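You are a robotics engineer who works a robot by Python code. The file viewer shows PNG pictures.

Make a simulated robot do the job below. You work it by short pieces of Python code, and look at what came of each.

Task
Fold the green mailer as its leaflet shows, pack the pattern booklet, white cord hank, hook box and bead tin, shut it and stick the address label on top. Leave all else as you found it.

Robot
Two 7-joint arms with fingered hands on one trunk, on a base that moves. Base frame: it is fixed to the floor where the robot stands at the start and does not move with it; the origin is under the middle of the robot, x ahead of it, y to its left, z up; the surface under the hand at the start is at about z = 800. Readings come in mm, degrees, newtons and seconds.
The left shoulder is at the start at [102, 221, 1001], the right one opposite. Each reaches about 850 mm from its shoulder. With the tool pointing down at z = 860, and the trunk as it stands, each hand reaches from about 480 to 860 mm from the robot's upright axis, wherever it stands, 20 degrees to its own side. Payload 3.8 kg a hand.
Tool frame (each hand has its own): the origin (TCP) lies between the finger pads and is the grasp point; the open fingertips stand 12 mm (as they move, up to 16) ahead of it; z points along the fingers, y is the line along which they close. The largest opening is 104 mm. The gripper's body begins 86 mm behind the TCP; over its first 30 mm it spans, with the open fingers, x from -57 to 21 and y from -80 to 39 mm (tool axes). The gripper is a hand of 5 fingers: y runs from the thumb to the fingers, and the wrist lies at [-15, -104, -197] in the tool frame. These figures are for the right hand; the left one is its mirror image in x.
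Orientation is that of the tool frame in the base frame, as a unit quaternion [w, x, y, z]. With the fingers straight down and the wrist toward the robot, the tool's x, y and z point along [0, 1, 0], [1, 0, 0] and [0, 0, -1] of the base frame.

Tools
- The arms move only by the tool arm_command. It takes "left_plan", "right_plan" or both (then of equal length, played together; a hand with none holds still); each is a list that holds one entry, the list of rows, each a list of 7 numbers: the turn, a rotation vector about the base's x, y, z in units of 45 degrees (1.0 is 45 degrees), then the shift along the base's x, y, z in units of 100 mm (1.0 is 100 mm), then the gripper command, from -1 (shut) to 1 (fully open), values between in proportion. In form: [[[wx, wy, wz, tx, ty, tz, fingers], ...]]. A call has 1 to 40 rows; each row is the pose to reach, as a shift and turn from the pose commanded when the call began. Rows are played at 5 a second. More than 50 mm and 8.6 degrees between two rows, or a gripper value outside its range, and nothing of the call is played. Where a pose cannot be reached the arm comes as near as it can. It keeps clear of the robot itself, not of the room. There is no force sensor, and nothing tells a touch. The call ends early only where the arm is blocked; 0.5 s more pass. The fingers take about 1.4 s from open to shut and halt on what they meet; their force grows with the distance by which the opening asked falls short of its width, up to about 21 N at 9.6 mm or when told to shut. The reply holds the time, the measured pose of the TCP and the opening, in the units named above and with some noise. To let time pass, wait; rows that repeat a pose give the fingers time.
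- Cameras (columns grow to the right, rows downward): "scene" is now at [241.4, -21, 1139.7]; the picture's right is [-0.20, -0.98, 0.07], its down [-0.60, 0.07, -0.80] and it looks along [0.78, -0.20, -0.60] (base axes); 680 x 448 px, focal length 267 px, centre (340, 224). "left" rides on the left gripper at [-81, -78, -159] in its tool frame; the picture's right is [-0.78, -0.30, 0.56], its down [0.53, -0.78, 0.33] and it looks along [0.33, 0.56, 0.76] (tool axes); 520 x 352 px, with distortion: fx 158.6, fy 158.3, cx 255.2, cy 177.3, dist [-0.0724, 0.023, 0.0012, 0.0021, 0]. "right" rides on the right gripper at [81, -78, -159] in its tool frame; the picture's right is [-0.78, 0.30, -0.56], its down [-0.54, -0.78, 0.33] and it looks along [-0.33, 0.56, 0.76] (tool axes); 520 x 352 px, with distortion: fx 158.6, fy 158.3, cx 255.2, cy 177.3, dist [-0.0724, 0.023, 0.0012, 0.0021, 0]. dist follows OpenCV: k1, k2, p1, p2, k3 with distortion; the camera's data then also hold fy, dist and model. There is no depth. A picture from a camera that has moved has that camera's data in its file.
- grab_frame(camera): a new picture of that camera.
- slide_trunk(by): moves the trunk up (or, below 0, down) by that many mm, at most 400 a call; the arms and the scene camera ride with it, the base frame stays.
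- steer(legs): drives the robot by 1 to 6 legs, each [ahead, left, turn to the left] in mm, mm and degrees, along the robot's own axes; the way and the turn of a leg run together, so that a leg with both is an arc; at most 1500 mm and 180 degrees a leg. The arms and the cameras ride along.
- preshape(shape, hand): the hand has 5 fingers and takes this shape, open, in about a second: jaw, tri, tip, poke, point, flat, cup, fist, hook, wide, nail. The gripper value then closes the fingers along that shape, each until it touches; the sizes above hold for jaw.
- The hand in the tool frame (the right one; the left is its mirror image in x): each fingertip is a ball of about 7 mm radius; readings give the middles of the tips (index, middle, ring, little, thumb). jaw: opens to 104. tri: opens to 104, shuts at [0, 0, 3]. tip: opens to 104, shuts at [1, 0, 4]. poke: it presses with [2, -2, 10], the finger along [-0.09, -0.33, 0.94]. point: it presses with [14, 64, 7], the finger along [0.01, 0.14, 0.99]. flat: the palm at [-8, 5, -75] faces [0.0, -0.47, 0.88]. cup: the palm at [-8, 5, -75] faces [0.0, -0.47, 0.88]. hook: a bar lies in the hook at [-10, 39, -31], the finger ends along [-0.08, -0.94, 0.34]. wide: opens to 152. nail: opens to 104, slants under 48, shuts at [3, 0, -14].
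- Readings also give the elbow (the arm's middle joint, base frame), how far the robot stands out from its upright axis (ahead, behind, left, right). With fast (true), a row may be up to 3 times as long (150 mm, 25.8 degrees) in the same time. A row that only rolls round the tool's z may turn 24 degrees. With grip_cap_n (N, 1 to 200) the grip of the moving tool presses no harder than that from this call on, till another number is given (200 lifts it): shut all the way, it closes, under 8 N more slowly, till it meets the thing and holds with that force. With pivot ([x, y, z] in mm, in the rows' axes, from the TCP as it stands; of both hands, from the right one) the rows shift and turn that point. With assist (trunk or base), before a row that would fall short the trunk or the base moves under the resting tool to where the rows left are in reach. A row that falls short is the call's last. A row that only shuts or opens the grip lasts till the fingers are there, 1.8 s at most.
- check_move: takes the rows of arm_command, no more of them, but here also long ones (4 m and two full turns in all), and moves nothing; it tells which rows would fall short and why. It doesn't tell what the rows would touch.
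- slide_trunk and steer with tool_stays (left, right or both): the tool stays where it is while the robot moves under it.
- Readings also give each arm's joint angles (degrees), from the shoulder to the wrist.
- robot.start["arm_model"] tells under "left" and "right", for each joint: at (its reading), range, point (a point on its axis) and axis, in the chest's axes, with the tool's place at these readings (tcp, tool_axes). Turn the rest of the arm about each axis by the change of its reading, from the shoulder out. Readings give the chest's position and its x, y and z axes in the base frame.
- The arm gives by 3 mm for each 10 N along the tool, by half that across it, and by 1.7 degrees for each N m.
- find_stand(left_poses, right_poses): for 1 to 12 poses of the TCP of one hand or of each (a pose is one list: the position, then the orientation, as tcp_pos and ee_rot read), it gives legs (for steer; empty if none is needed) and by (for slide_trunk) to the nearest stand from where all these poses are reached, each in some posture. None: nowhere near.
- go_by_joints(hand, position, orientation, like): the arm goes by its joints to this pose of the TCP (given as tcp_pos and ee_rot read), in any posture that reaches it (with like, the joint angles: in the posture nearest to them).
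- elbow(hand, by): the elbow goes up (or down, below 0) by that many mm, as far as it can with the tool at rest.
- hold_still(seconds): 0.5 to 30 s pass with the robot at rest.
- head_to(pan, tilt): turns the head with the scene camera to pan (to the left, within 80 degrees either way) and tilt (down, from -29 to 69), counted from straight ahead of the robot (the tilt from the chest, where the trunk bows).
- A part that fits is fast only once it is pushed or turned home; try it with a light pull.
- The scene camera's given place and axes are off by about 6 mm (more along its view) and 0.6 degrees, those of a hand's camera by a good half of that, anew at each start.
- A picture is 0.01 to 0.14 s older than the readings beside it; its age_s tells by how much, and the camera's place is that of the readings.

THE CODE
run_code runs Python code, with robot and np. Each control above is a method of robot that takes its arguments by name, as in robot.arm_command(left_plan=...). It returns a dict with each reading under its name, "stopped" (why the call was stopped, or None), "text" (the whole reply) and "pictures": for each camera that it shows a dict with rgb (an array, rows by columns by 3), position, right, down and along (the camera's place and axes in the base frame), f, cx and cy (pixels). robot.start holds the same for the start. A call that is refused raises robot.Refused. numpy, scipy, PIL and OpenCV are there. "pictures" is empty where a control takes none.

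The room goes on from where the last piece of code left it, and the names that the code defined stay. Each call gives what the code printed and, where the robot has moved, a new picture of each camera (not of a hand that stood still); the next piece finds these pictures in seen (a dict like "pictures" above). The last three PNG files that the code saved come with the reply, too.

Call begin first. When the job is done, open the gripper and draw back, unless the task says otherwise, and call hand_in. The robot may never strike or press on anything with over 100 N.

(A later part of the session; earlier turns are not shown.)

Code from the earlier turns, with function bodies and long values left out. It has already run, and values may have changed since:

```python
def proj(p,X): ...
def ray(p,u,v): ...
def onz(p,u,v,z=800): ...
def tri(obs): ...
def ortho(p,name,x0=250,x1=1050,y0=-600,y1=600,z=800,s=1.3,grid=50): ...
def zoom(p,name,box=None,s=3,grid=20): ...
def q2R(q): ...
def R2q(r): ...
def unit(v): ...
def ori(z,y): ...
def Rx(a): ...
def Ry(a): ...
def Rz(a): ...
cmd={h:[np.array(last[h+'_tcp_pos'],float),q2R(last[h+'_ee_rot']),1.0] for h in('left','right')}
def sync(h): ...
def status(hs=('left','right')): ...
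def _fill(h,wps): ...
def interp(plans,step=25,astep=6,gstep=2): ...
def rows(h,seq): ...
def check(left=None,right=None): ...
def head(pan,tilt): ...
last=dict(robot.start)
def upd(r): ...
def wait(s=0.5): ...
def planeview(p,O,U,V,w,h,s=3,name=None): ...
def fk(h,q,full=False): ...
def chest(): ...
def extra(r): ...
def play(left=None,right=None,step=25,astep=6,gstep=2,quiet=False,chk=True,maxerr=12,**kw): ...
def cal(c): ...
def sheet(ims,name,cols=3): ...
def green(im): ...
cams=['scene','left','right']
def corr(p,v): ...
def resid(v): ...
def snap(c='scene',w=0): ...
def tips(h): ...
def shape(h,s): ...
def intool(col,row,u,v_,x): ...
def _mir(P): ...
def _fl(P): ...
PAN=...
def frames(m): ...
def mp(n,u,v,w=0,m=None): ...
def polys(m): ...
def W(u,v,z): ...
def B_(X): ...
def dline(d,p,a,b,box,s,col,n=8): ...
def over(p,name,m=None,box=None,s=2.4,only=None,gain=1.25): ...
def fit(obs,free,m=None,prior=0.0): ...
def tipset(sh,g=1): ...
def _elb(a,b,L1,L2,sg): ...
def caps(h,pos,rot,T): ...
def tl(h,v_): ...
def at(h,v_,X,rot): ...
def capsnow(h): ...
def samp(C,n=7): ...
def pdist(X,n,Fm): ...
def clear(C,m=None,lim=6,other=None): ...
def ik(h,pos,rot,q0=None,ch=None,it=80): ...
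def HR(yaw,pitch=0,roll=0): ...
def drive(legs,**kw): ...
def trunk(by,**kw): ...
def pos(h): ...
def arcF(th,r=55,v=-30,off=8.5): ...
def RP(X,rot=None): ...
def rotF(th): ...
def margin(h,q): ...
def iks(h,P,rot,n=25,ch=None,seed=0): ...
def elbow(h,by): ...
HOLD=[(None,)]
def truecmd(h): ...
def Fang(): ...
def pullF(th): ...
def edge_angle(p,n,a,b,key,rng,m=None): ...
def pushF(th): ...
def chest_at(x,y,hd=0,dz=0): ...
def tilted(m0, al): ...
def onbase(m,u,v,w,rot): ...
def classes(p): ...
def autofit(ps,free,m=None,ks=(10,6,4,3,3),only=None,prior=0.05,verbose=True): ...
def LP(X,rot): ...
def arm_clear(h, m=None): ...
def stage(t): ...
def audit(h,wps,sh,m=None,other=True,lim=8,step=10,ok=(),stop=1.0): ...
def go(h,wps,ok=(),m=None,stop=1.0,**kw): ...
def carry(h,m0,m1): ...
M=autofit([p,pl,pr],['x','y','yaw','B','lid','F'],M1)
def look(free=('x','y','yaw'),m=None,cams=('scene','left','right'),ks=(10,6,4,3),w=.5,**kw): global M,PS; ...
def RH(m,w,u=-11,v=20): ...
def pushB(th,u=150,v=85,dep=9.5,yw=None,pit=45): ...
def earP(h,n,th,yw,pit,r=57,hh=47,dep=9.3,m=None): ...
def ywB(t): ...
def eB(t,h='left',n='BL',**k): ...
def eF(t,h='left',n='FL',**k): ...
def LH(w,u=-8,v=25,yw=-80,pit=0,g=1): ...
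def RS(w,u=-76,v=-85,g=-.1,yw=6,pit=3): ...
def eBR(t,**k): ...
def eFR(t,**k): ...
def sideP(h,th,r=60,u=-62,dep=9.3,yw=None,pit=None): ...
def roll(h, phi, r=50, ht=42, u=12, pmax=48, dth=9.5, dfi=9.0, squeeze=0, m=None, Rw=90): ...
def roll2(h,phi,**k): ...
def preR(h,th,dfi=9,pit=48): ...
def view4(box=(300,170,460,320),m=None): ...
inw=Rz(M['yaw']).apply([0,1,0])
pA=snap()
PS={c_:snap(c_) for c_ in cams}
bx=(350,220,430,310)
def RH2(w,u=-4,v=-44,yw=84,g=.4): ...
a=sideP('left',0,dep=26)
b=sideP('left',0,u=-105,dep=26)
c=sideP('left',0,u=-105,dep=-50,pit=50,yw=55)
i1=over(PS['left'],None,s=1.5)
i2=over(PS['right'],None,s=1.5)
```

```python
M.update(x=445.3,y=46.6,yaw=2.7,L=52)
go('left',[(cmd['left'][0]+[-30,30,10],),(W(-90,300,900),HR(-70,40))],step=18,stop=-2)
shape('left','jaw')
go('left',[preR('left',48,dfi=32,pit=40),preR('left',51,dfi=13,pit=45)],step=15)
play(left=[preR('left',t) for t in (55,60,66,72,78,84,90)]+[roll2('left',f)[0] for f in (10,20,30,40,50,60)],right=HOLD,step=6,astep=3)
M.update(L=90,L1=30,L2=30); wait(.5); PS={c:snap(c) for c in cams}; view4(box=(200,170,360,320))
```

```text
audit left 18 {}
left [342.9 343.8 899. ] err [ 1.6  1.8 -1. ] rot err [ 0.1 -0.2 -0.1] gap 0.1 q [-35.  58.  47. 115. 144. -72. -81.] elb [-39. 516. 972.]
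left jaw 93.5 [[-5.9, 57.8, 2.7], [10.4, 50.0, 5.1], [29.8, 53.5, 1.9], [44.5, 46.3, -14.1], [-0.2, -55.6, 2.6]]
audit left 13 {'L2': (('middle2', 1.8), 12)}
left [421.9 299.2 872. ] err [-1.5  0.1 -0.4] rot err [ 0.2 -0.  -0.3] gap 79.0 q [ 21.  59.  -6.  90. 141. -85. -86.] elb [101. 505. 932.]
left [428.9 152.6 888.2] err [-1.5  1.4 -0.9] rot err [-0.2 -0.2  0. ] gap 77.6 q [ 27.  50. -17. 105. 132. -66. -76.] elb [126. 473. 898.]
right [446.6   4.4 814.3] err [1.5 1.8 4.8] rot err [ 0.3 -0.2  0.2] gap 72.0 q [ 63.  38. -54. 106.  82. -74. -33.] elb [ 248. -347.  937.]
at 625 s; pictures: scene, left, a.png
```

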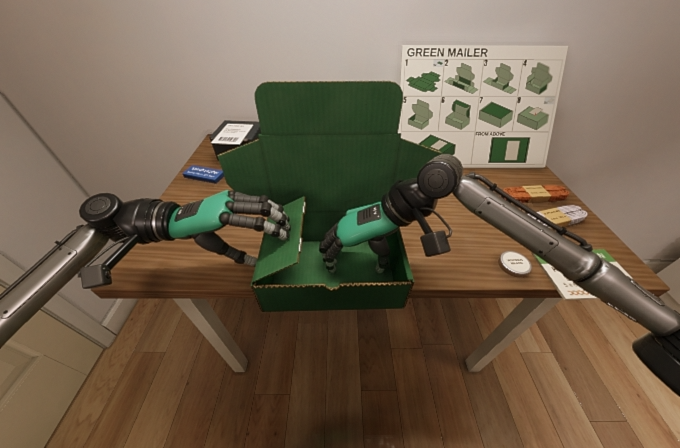

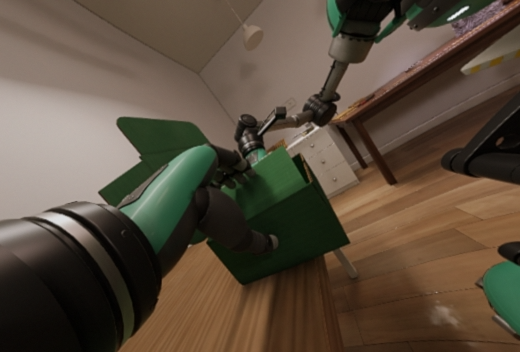

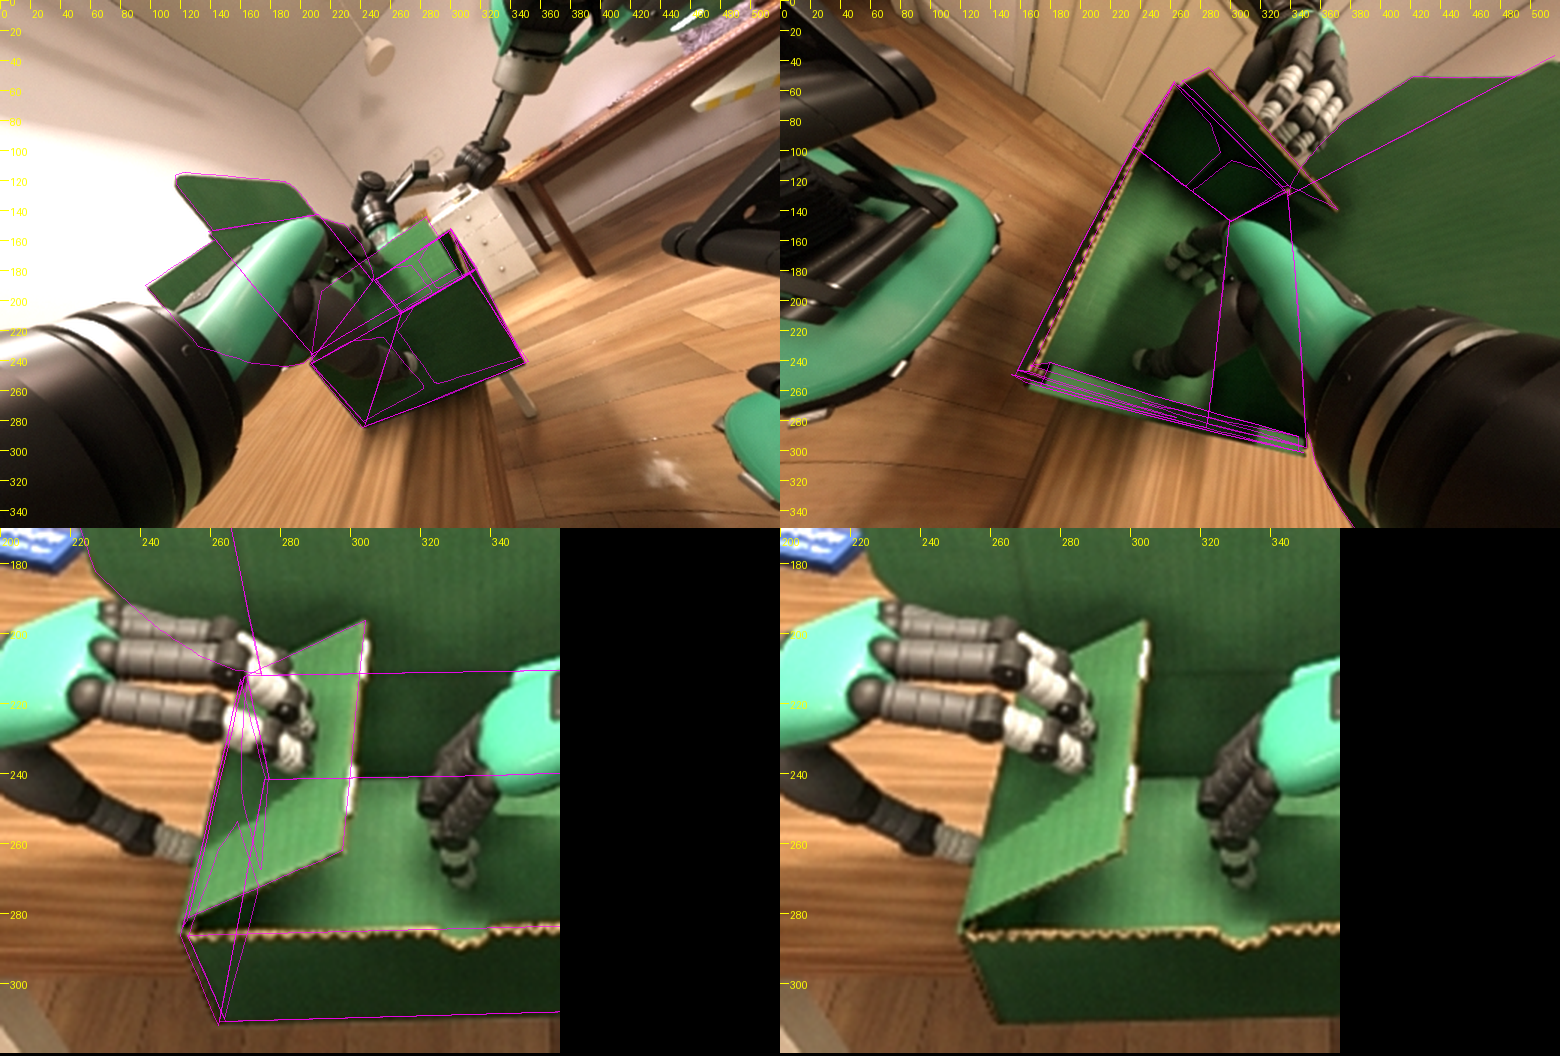

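```python
play(left=[roll2('left',f)[0] for f in (68,76,84,92,100,108,116,125,131,137,143,149,155,160,165)],right=HOLD,step=4.5,astep=3)
wait(.5); print(B_(tips('left')),last['left_finger_gap']); pA=snap()
aL=roll2('left',180)[0]; inl=-inw
play(left=[(aL[0]+inl*4,aL[1],-.5),(aL[0]+inl*5+[0,0,-19],None,-.48)],right=HOLD,step=3); wait(.5); print(B_(tips('left')),last['left_finger_gap'])
play(left=[(None,None,-1),(aL[0]+inl*2+[0,0,-19],),(aL[0]+[0,0,-19],),(None,),(None,)],right=HOLD,grip_cap_n=200); wait(1.5)
print(B_(tips('left')),last['left_finger_gap'])
c=cmd['left'][0].copy()
for d in (1.5,3,4.5):
    if last['left_finger_gap']<15: break
    play(left=[(c-inl*d,),(None,)],right=HOLD,quiet=True); wait(.7); print(d,B_(pos('left')),pos('left')-cmd['left'][0],B_(tips('left'))[:,1],last['left_finger_gap'])
M.update(L1=90,L2=90); PS={c_:snap(c_) for c_ in cams}; view4(box=(200,170,360,320))
```

```text
left [428.7 155.  842.7] err [-1.5 -0.4  0.1] rot err [-0.1 -0.1 -0.1] gap 32.2 q [ 57.  52. -43. 113.  92. -78. -40.] elb [202. 473. 952.]
right [446.6   4.2 814.3] err [1.5 1.6 4.8] rot err [ 0.3 -0.2  0.2] gap 72.0 q [ 63.  38. -54. 106.  82. -74. -33.] elb [ 249. -347.  937.]
[[-16.9  90.3 838.2]
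 [  0.7  89.  839.5]
 [ 16.8  88.3 842.5]
 [ 31.9  89.9 854.3]
 [-11.8 125.5 839.3]] 28.4
left [430.1 154.5 825. ] err [-0.  -1.4  3.7] rot err [-0.3 -0.2 -0.1] gap 28.5 q [ 58.  51. -46. 112.  89. -77. -40.] elb [203. 471. 952.]
right [446.4   3.9 814.3] err [1.3 1.3 4.8] rot err [ 0.3 -0.4  0.2] gap 72.0 q [ 63.  38. -54. 106.  82. -74. -33.] elb [ 253. -347.  941.]
[[-15.9  85.8 819.9]
 [  0.7  85.4 820.3]
 [ 16.4  87.2 823.4]
 [ 32.9  89.  837.1]
 [-10.7 125.9 823.1]] 29.4
left [429.  158.6 824.1] err [-0.9 -2.3  2.8] rot err [-0.4 -0.2 -0.2] gap 24.2 q [ 57.  52. -46. 112.  90. -77. -40.] elb [200. 474. 952.]
right [447.2   3.4 813.7] err [2.1 0.8 4.2] rot err [ 0.3 -0.5  0.1] gap 72.0 q [ 63.  38. -54. 106.  82. -74. -33.] elb [ 253. -347.  941.]
[[-17.7  93.2 820.1]
 [ -1.   93.4 820. ]
 [ 15.8  94.  822.9]
 [ 30.6  93.8 835.3]
 [-11.  125.1 823. ]] 23.5
1.5 [-10.6 115.3 823.2] [-0.5 -1.1  1.9] [ 97.2  95.5  96.6  97.7 125.6] 21.1
3 [-11.  115.9 822.1] [-0.9 -2.   0.8] [ 99.3  98.   97.2  98.3 125. ] 20.1
4.5 [-11.8 120.  822.4] [-1.8  0.5  1.1] [107.  105.8 104.6 105.7 125.6] 12.9
at 642 s; pictures: scene, left, a.png
```

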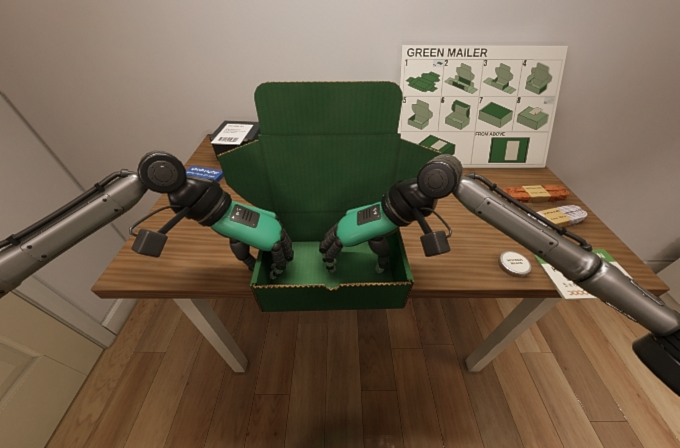

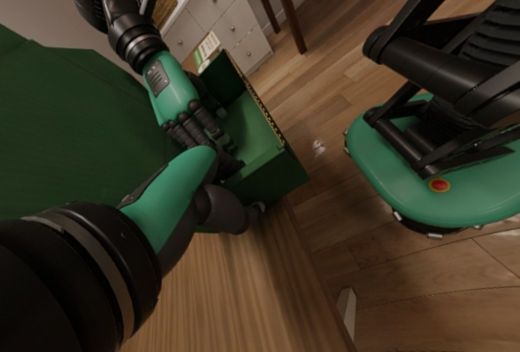

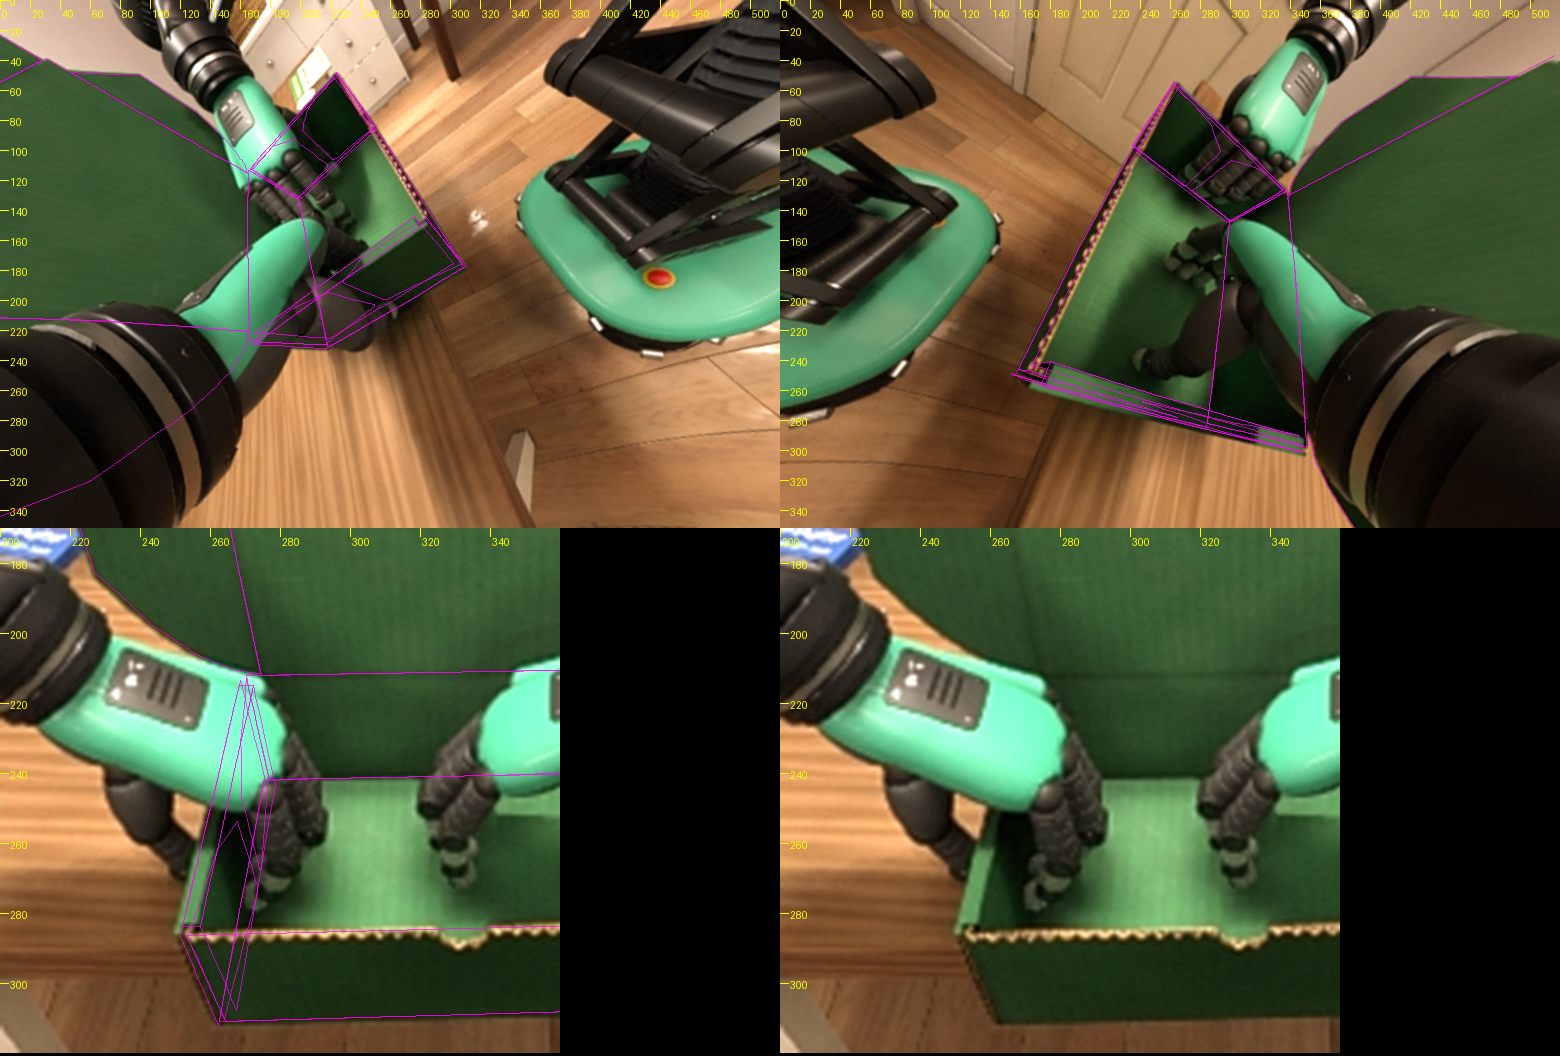

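```python
play(left=[(c+inl*2,None,-.6),(None,),(c+inl*4,None,-.35),(None,),(None,)],right=HOLD,quiet=True); wait(.7)
go('left',[(cmd['left'][0]+[0,0,95],),(W(-40,240,960),HR(-75,15))],stop=0)
look(('x','y','yaw','B'),ks=(4,3)); view4(box=(240,170,440,320))
def twist(h,T,r=57,sd=11,vv=72,amax=62,yaw=0,pit=90,m=None,dfi=9,dth=10):
    sg=-1 if h=='right' else 1; m=dict(m or M); m['T']=T
    Pf=mp('T',306.3+r,sg*vv,-dfi,m); Pt=mp('lid',306.3-sd,sg*vv,dth,m); d=Rz(-m['yaw']).apply(Pf-Pt)
    a=np.degrees(np.arctan2(-d[0],d[2])); o=np.hypot(d[0],d[2])/2; a=min(a,amax)
    rot=Rz(m['yaw']+sg*yaw)*Ry(-a)*HR(-sg*90,pit); g=np.clip((o-7)/26.3-1,-1,1)
    return (Pf-rot.apply(tl(h,[1,o,3.5])),rot,float(g)),m,a
for yaw,pit in((0,90),(0,75),(10,80)):
  q=None; print('yaw',yaw,pit)
  for T in(0,30,60,85,110):
    a,m,an=twist('left',T,yaw=yaw,pit=pit); q,e,el=ik('left',a[0],a[1],q); print(' ',T,round(an),round(a[2],2),clear(caps('left',a[0],a[1],tipset('tip',a[2])),m,lim=5),round(e),q.round())
```

```text
audit left 24 {'L': (('thumb2', 7.3), 0), 'L1': (('thumb2', 7.6), 5)}
left [392.7 286.6 958.9] err [-1.3  2.2 -1.1] rot err [ 0.3 -0.3  0. ] gap 32.0 q [ 36.  99. -21. 118. 144. -59. -64.] elb [  59.  547. 1125.]
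fit {'x': 446.0, 'y': 48.5, 'yaw': 2.2, 'B': 87.7} n 137 rms 1.1
yaw 0 90
  0 -18 0.08 {'lid': ('thumb2', -0.3), 'DL': ('thumb1', 0.7), 'T': ('index2', 0.7)} 0 [ 42.  32. -20.  90. 160. -53. -71.]
  30 7 -0.02 {'lid': ('thumb2', -0.3), 'DL': ('thumb1', -3.0), 'T': ('index2', 0.9)} 0 [ 47.  26. -17.  81. 156. -73. -89.]
  60 34 -0.15 {'lid': ('thumb2', -2.5), 'DL': ('thumb1', -9.1), 'T': ('index2', 0.9)} 0 [  53.   22.  -17.   72.  151.  -91. -109.]
  85 59 -0.27 {'lid': ('thumb2', -6.6), 'DL': ('thumb1', -14.3), 'T': ('index2', 0.9)} 0 [  59.   21.  -17.   67.  143. -105. -128.]
  110 62 -0.38 {'lid': ('thumb2', -3.2), 'DL': ('thumb1', -12.6), 'T': ('index2', 0.9)} 0 [  58.   21.  -17.   66.  142. -108. -133.]
yaw 0 75
  0 -18 0.08 {'lid': ('thumb2', -0.9), 'DL': ('thumb2', 0.4), 'T': ('index2', 0.9)} 0 [ 49.  36. -20.  87. 146. -60. -57.]
  30 7 -0.02 {'lid': ('thumb2', 0.1), 'DL': ('thumb2', 1.9), 'T': ('index2', 0.9)} 0 [ 49.  31. -16.  86. 144. -71. -78.]
  60 34 -0.15 {'lid': ('thumb2', 1.2), 'DL': ('thumb2', 2.9), 'T': ('index2', 0.9)} 0 [  50.   28.  -13.   84.  141.  -83. -101.]
  85 59 -0.27 {'lid': ('thumb2', 1.9), 'DL': ('thumb1', 0.3), 'T': ('thumb2', 0.9)} 0 [  52.   26.  -11.   84.  135.  -92. -122.]
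  110 62 -0.38 {'DL': ('thumb1', 1.6), 'T': ('index2', 0.9)} 0 [  49.   26.  -11.   84.  134.  -94. -127.]
yaw 10 80
  0 -18 0.08 {'lid': ('thumb2', 1.3), 'T': ('index2', -2.1)} 0 [ 40.  40. -19.  99. 154. -43. -67.]
  30 7 -0.02 {'lid': ('thumb2', 2.1), 'T': ('index2', 0.0)} 0 [ 41.  35. -15.  95. 150. -58. -86.]
  60 34 -0.15 {'lid': ('thumb2', 2.8), 'T': ('index2', 0.9)} 0 [  44.   32.  -13.   92.  145.  -73. -106.]
  85 59 -0.27 {'lid': ('thumb2', 3.3), 'T': ('index2', 0.9)} 0 [  47.   30.  -12.   90.  138.  -84. -126.]
  110 62 -0.38 {'T': ('index2', 0.9)} 0 [  44.   30.  -12.   90.  137.  -86. -130.]
at 647 s; pictures: scene, left, a.png
```

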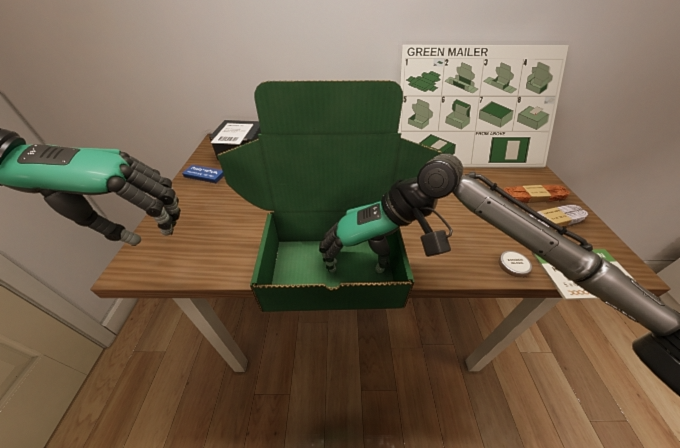

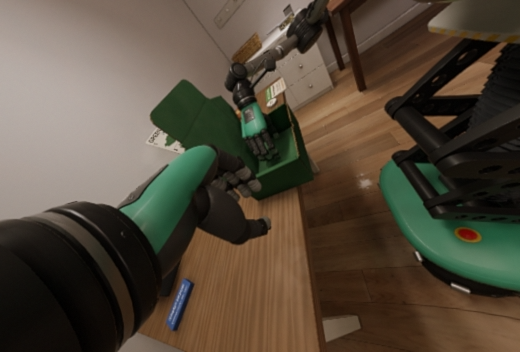

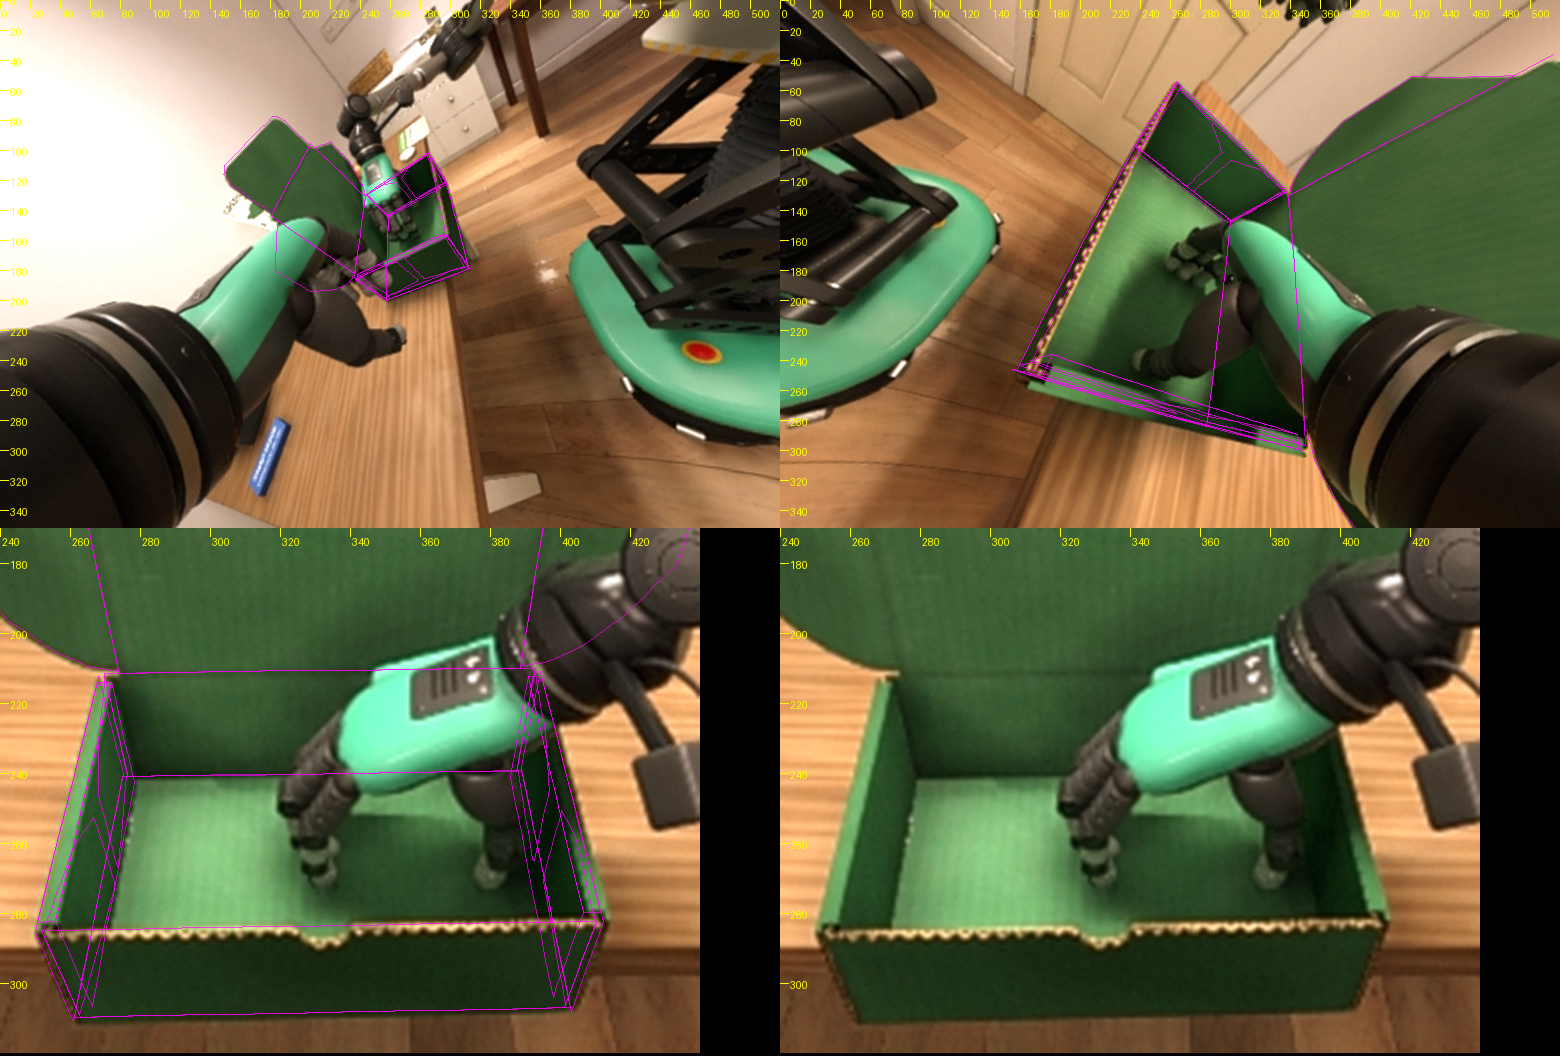

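```python
status()
print(M)
import inspect
```

```text
left [392.2 287.  958.7] err [-1.8  2.6 -1.3] rot err [ 0.2 -0.3  0. ] gap 32.0 q [ 37.  99. -21. 118. 144. -59. -64.] elb [  58.  544. 1124.]
right [447.6   3.8 813.6] err [2.5 1.2 4.1] rot err [ 0.4 -0.4  0.4] gap 71.4 q [ 63.  38. -54. 106.  82. -74. -33.] elb [ 251. -346.  939.]
{'x': 446.0, 'y': 48.5, 'yaw': 2.2, 'F': 88, 'B': 87.7, 'FL': 95, 'FR': 89, 'BL': 95, 'BR': 92, 'L': 90, 'R': 90, 'L1': 90, 'L2': 90, 'R1': 90, 'R2': 90, 'lid': 0, 'DL': -0.5, 'DR': 0, 'T': 0}
at 647 s; pictures: none, as the robot has not moved
```

```python
wait(.5); PS={c:snap(c) for c in ('scene','left','right')}
M.update(x=445.4,y=46.7,yaw=2.6,B=87.3,F=88,DL=0)
view4(box=(230,100,480,330))
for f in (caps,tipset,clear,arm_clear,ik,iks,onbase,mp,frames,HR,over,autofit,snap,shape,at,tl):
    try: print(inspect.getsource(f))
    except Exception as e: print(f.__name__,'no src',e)
print(PAN)
```

```text
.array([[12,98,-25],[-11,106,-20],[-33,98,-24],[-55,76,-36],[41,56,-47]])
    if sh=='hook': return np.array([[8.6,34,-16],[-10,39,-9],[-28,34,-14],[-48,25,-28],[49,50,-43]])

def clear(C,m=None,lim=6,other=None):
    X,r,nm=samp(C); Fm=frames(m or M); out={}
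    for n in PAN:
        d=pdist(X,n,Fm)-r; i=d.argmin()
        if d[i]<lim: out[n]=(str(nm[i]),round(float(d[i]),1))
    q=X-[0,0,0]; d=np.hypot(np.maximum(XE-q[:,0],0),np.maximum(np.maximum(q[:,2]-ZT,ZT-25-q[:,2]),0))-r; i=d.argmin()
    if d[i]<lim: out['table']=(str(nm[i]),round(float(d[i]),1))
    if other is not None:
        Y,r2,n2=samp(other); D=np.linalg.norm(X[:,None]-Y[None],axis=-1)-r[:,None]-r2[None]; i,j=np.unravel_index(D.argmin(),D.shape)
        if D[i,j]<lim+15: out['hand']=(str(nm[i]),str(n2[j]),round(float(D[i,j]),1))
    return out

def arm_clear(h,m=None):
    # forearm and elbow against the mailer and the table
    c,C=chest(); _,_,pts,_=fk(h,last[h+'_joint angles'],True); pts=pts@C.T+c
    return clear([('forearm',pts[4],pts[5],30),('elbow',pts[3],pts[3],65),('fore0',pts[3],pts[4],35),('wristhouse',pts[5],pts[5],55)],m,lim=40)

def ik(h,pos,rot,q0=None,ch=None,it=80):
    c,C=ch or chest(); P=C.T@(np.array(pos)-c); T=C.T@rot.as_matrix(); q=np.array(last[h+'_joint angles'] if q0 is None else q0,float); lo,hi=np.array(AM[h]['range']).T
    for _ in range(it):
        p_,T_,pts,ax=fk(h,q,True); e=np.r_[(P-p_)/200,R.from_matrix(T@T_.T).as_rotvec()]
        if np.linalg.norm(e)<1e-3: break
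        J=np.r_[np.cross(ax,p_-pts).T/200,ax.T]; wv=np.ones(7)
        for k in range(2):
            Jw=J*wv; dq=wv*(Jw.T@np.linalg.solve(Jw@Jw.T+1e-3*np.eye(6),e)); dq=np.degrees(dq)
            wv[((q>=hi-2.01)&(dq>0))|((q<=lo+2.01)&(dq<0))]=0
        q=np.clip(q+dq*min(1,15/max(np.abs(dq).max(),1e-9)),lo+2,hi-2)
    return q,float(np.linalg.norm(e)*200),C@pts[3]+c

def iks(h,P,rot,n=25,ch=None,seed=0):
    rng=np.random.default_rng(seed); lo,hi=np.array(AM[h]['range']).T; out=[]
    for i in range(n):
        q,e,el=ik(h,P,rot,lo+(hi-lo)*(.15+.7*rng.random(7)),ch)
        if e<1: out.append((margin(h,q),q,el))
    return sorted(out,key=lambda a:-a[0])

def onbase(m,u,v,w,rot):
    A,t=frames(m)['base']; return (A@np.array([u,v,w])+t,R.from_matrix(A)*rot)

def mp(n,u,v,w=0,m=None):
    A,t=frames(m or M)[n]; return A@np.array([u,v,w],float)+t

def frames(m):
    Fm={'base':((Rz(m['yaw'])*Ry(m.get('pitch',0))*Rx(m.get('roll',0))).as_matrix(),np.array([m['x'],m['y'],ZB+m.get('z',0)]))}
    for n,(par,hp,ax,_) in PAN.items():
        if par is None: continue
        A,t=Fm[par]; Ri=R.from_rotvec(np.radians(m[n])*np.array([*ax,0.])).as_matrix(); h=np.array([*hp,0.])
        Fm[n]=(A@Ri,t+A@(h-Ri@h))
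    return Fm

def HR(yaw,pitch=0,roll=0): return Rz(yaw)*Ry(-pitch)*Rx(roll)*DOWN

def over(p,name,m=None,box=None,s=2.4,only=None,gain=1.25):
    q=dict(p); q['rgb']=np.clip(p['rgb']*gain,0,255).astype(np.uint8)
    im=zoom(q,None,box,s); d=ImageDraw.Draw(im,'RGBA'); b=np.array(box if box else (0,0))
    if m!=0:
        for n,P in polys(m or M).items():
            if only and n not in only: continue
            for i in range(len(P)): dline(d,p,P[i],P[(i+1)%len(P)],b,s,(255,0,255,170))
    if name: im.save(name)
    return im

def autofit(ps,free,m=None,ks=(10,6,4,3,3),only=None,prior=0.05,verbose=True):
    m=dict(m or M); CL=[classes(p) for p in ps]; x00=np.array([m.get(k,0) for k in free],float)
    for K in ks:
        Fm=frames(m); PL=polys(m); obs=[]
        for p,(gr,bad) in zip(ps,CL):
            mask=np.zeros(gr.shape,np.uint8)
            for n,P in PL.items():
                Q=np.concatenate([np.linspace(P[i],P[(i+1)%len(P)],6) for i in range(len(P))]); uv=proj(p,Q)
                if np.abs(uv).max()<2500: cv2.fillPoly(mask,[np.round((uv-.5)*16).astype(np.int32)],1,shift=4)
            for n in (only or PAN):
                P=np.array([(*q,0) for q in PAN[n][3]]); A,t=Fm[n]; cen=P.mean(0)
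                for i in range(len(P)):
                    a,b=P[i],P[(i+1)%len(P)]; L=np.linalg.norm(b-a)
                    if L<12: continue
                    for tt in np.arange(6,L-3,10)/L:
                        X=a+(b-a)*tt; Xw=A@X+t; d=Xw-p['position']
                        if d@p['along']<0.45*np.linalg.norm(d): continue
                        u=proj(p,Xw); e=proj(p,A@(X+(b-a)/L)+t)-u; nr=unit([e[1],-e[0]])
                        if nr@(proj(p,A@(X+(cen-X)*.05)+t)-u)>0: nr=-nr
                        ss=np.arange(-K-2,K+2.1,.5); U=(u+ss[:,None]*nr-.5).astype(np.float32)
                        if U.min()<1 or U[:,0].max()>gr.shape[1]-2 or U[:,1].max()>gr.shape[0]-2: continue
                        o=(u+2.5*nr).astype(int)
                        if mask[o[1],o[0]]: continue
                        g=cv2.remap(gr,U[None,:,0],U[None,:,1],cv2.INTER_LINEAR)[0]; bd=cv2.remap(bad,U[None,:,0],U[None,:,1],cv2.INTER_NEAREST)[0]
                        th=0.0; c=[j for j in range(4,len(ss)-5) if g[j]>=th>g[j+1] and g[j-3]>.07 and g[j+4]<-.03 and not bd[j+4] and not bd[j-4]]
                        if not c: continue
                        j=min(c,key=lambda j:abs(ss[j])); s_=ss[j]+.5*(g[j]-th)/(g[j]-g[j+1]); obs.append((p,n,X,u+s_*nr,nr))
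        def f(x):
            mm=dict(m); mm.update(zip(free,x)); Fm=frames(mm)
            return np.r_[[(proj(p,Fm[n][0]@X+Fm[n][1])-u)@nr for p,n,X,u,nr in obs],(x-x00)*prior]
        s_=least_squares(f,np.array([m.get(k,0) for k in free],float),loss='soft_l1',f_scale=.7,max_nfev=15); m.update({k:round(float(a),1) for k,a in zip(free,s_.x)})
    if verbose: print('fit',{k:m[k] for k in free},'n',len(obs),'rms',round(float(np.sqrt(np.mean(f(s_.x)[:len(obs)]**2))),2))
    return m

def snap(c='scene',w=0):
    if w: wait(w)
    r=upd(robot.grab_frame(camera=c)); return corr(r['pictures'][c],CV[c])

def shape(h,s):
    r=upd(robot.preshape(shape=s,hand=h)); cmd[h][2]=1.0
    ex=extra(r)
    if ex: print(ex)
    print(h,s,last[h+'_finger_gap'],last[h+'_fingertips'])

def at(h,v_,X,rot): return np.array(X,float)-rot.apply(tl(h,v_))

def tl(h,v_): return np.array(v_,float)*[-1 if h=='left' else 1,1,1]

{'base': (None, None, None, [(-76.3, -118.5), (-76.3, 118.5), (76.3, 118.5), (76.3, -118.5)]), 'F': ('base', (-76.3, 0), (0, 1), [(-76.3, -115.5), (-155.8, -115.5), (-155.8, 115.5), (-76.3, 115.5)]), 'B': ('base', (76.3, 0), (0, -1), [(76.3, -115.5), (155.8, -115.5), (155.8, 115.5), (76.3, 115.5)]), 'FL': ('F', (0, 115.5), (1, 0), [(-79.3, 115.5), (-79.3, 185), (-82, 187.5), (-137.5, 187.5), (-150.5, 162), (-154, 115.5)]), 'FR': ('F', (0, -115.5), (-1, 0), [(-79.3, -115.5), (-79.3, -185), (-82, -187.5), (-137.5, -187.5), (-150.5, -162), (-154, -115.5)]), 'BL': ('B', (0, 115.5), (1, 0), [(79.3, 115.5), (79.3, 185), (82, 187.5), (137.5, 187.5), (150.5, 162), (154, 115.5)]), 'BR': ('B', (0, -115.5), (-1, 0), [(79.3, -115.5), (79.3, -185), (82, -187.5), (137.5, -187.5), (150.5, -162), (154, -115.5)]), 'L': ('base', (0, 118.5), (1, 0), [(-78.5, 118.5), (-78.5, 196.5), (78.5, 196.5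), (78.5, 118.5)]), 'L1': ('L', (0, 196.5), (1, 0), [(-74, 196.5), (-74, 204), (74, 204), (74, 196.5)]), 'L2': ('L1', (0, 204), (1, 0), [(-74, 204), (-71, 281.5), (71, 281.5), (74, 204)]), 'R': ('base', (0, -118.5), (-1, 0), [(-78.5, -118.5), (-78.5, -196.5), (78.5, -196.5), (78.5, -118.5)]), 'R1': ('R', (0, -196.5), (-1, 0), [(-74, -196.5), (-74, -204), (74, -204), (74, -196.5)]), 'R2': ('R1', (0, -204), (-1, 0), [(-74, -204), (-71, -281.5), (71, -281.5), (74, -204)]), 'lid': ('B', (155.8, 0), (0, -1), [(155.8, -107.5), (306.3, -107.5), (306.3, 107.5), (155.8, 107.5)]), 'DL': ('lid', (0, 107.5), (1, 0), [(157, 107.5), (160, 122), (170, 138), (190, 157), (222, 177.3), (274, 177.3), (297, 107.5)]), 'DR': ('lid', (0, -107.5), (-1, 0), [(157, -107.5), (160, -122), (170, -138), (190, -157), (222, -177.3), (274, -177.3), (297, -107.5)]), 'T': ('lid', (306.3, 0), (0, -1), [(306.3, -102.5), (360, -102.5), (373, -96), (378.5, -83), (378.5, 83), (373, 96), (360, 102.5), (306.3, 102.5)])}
at 647 s; pictures: scene, a.png
```

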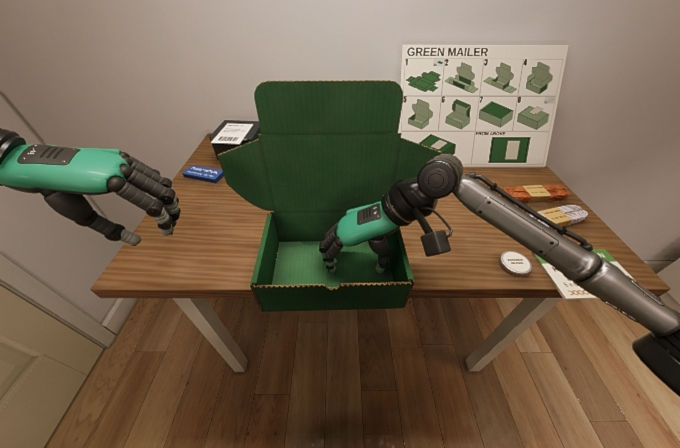

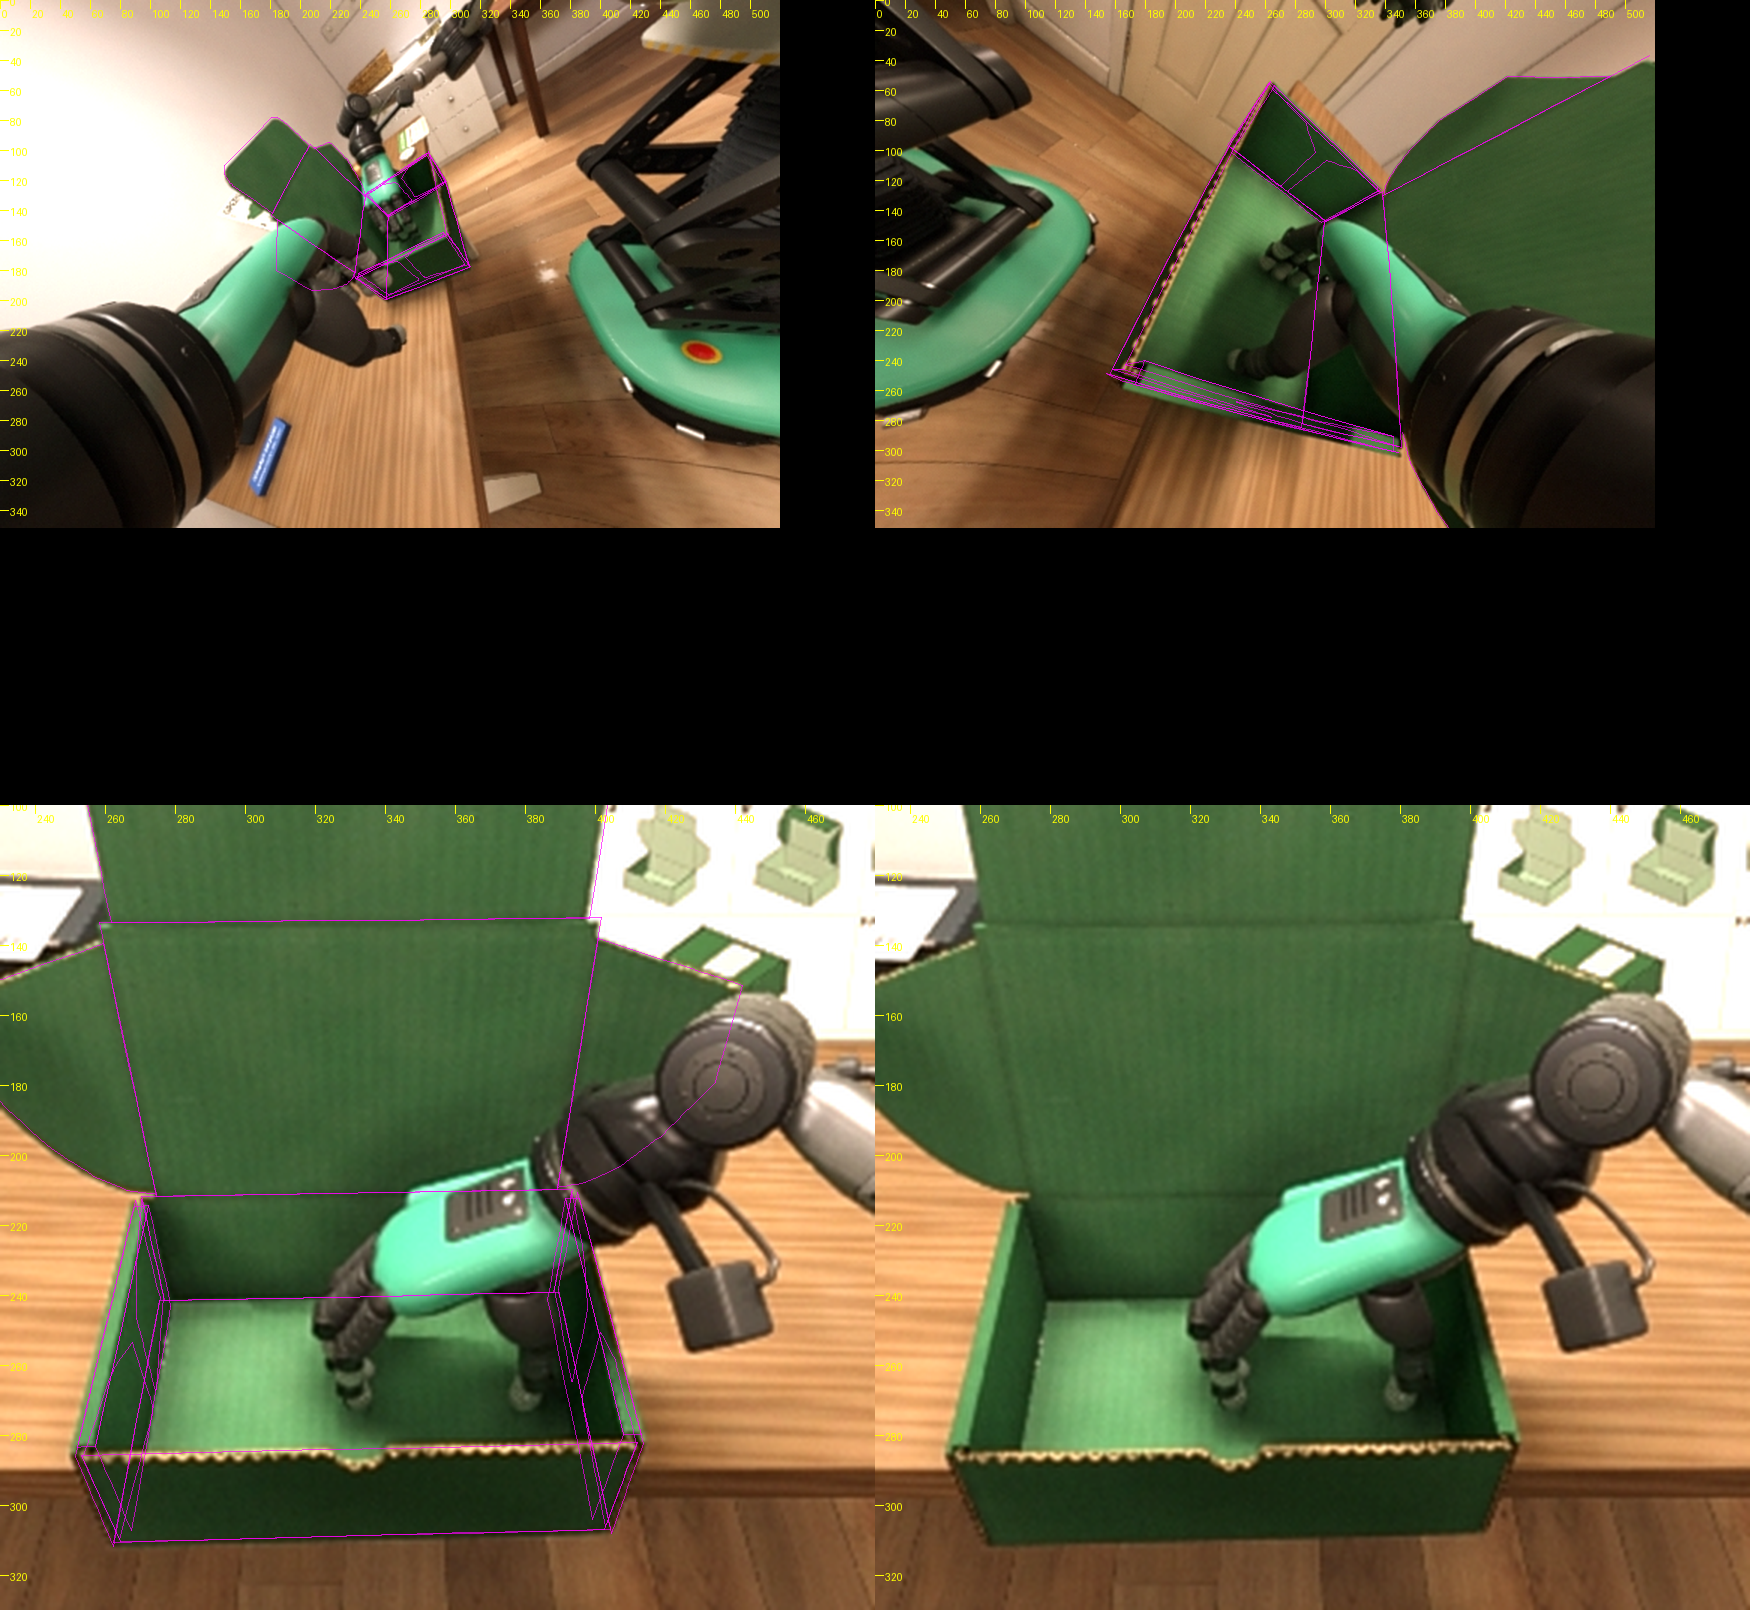

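```python
for T in (0,20,40,60,80,100,110,120):
    wp,m,a=twist('left',T,yaw=0,pit=75)
    print(T,wp[0].round(),round(wp[2],2),round(a),clear(caps('left',wp[0],wp[1],tipset('tip',wp[2])),m,12,capsnow('right')),'| R',clear(capsnow('right'),m,25), arm_clear('right',m))
```

```text
0 [ 531.  135. 1056.] 0.08 -18 {'lid': ('thumb2', -0.9), 'DL': ('thumb2', 0.4), 'T': ('index2', 0.9)} | R {'base': ('thumb2', -0.5), 'B': ('little1', 22.2), 'FR': ('thumb1', 14.6), 'BR': ('thumb1', 15.2), 'R': ('thumb1', 16.4), 'R1': ('thumb1', 13.5), 'R2': ('thumb1', 8.9), 'lid': ('palm', 20.0), 'table': ('thumb2', 1.8)} {'lid': ('wristhouse', 37.6), 'DR': ('wristhouse', 27.5)}
20 [ 520.  134. 1057.] 0.02 -2 {'lid': ('thumb2', -0.3), 'DL': ('thumb2', 1.5), 'T': ('index2', 0.9)} | R {'base': ('thumb2', -0.5), 'B': ('little1', 22.2), 'FR': ('thumb1', 14.6), 'BR': ('thumb1', 15.2), 'R': ('thumb1', 16.4), 'R1': ('thumb1', 13.5), 'R2': ('thumb1', 8.9), 'lid': ('palm', 20.0), 'table': ('thumb2', 1.8)} {'lid': ('wristhouse', 37.6), 'DR': ('wristhouse', 27.5)}
40 [ 510.  133. 1054.] -0.06 15 {'lid': ('thumb2', 0.5), 'DL': ('thumb2', 2.3), 'T': ('index2', 0.9)} | R {'base': ('thumb2', -0.5), 'B': ('little1', 22.2), 'FR': ('thumb1', 14.6), 'BR': ('thumb1', 15.2), 'R': ('thumb1', 16.4), 'R1': ('thumb1', 13.5), 'R2': ('thumb1', 8.9), 'lid': ('palm', 20.0), 'table': ('thumb2', 1.8)} {'lid': ('wristhouse', 37.6), 'DR': ('wristhouse', 27.5), 'T': ('wristhouse', 36.3)}
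60 [ 502.  132. 1047.] -0.15 34 {'lid': ('thumb2', 1.2), 'DL': ('thumb2', 2.9), 'T': ('index2', 0.9)} | R {'base': ('thumb2', -0.5), 'B': ('little1', 22.2), 'FR': ('thumb1', 14.6), 'BR': ('thumb1', 15.2), 'R': ('thumb1', 16.4), 'R1': ('thumb1', 13.5), 'R2': ('thumb1', 8.9), 'lid': ('palm', 20.0), 'table': ('thumb2', 1.8)} {'lid': ('wristhouse', 37.6), 'DR': ('wristhouse', 27.5), 'T': ('wristhouse', 22.6)}
80 [ 496.  131. 1039.] -0.25 54 {'lid': ('thumb2', 1.8), 'DL': ('thumb1', 0.8), 'T': ('index2', 0.9)} | R {'base': ('thumb2', -0.5), 'B': ('little1', 22.2), 'FR': ('thumb1', 14.6), 'BR': ('thumb1', 15.2), 'R': ('thumb1', 16.4), 'R1': ('thumb1', 13.5), 'R2': ('thumb1', 8.9), 'lid': ('palm', 20.0), 'T': ('wrist', 24.3), 'table': ('thumb2', 1.8)} {'lid': ('wristhouse', 37.6), 'DR': ('wristhouse', 27.5), 'T': ('wristhouse', 9.4)}
100 [ 492.  131. 1023.] -0.34 62 {'lid': ('thumb2', 5.5), 'DL': ('thumb1', 0.9), 'T': ('index2', 0.9)} | R {'base': ('thumb2', -0.5), 'B': ('little1', 22.2), 'FR': ('thumb1', 14.6), 'BR': ('thumb1', 15.2), 'R': ('thumb1', 16.4), 'R1': ('thumb1', 13.5), 'R2': ('thumb1', 8.9), 'lid': ('palm', 20.0), 'T': ('wrist', 11.7), 'table': ('thumb2', 1.8)} {'lid': ('wristhouse', 37.6), 'DR': ('wristhouse', 27.5), 'T': ('wristhouse', 1.8)}
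110 [ 491.  130. 1014.] -0.38 62 {'lid': ('thumb2', 6.3), 'DL': ('thumb1', 1.2), 'T': ('index2', 0.9)} | R {'base': ('thumb2', -0.5), 'B': ('little1', 22.2), 'FR': ('thumb1', 14.6), 'BR': ('thumb1', 15.2), 'R': ('thumb1', 16.4), 'R1': ('thumb1', 13.5), 'R2': ('thumb1', 8.9), 'lid': ('palm', 20.0), 'T': ('wrist', 5.8), 'table': ('thumb2', 1.8)} {'lid': ('wristhouse', 37.6), 'DR': ('wristhouse', 27.5), 'T': ('wristhouse', 1.5)}
120 [ 493.  130. 1004.] -0.41 62 {'lid': ('thumb2', 5.0), 'DL': ('thumb1', -0.5), 'T': ('index2', 0.9)} | R {'base': ('thumb2', -0.5), 'B': ('little1', 22.2), 'FR': ('thumb1', 14.6), 'BR': ('thumb1', 15.2), 'R': ('thumb1', 16.4), 'R1': ('thumb1', 13.5), 'R2': ('thumb1', 8.9), 'lid': ('palm', 20.0), 'T': ('wrist', 1.5), 'table': ('thumb2', 1.8)} {'lid': ('wristhouse', 37.6), 'DR': ('wristhouse', 27.5), 'T': ('wristhouse', 4.0)}
at 647 s; pictures: none, as the robot has not moved
```

```python
m=dict(M); m['T']=110
for yw,u,v in ((84,-4,-44),(75,-4,-44),(70,-4,-44),(70,0,-40),(65,0,-44),(60,4,-44)):
    P,r_,g=RH2(8,u,v,yw); P=P+[0,0,4]
    q,e,el=ik('right',P,r_); c,C=chest(); _,_,pts,_=fk('right',q,True); pts=pts@C.T+c
    print(yw,u,v,q.round(),round(e,1),clear(caps('right',P,r_,tipset('jaw',g)),m,25),clear([('wh',pts[5],pts[5],55)],m,40))
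wp0=twist('left',0,yaw=0,pit=75)[0]
print(wp0[0],cmd['left'][0],(wp0[1]*cmd['left'][1].inv()).as_rotvec(degrees=True), wp0[1].as_matrix().round(2))
print(ik('left',wp0[0],wp0[1]))
print(last['left_shape'],last['left_fingertips'])
```

```text
84 -4 -44 [ 63.  38. -54. 107.  82. -74. -32.] 0.0 {'base': ('thumb2', -0.3), 'B': ('little1', 25.0), 'FR': ('thumb1', 14.1), 'BR': ('thumb1', 17.5), 'R': ('thumb1', 16.0), 'R1': ('thumb1', 13.0), 'R2': ('thumb1', 8.5), 'lid': ('palm', 23.5), 'T': ('wrist', 7.1), 'table': ('thumb2', 2.0)} {'lid': ('wh', 39.9), 'DR': ('wh', 30.2), 'T': ('wh', 2.4)}
75 -4 -44 [ 61.  40. -54. 111.  76. -71. -21.] 0.0 {'base': ('thumb2', -0.3), 'B': ('little1', 19.5), 'FR': ('thumb1', 15.9), 'BR': ('thumb1', 23.4), 'R': ('thumb1', 17.9), 'R1': ('thumb1', 14.6), 'R2': ('thumb1', 10.4), 'lid': ('palm', 22.0), 'T': ('wrist', 14.2), 'table': ('thumb2', 2.0)} {'T': ('wh', 10.4)}
70 -4 -44 [ 61.  41. -54. 113.  72. -70. -15.] 0.0 {'base': ('thumb2', -0.3), 'B': ('little1', 17.0), 'FR': ('thumb1', 17.4), 'R': ('thumb1', 19.4), 'R1': ('thumb1', 15.9), 'R2': ('thumb1', 11.9), 'lid': ('little1', 21.2), 'T': ('wrist', 18.4), 'table': ('thumb2', 2.0)} {'T': ('wh', 15.1)}
70 0 -40 [ 61.  40. -55. 112.  72. -70. -15.] 0.0 {'base': ('thumb2', -0.3), 'B': ('little1', 13.0), 'FR': ('thumb1', 21.5), 'R': ('thumb1', 23.4), 'R1': ('thumb1', 19.5), 'R2': ('thumb1', 15.9), 'lid': ('little1', 17.2), 'T': ('wrist', 13.8), 'table': ('thumb2', 2.0)} {'T': ('wh', 9.5)}
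65 0 -44 [ 61.  41. -55. 114.  69. -69.  -9.] 0.0 {'base': ('thumb2', -0.3), 'B': ('little1', 10.9), 'FR': ('thumb1', 19.2), 'R': ('thumb1', 21.3), 'R1': ('thumb1', 17.5), 'R2': ('thumb1', 13.8), 'lid': ('little1', 16.0), 'T': ('wrist', 19.8), 'table': ('thumb2', 2.0)} {'T': ('wh', 17.1)}
60 4 -44 [ 61.  41. -55. 115.  65. -69.  -2.] 0.1 {'base': ('thumb2', -0.3), 'B': ('little1', 5.3), 'FR': ('thumb1', 21.4), 'R': ('thumb1', 23.4), 'R1': ('thumb1', 19.4), 'R2': ('thumb1', 15.9), 'lid': ('little1', 11.2), 'T': ('wrist', 20.9), 'table': ('thumb2', 2.0)} {'T': ('wh', 18.7)}
[ 530.8  135.2 1055.9] [394.  284.4 960. ] [-61.2   7.3  -1.6] [[ 0.9  0.3 -0. ]
 [ 0.  -0.2 -1. ]
 [-0.3  0.9 -0.2]]
(array([ 49.1,  35.8, -20.2,  87.9, 146.2, -59.4, -56.7]), 0.0015195845200131322, array([213.5, 418.5, 901.8]))
jaw [[-6.3, 22.5, 3.8], [11.6, 24.2, 4.0], [27.5, 24.5, -0.1], [43.5, 25.9, -11.9], [0.1, -25.3, 3.0]]
at 647 s; pictures: none, as the robot has not moved
```

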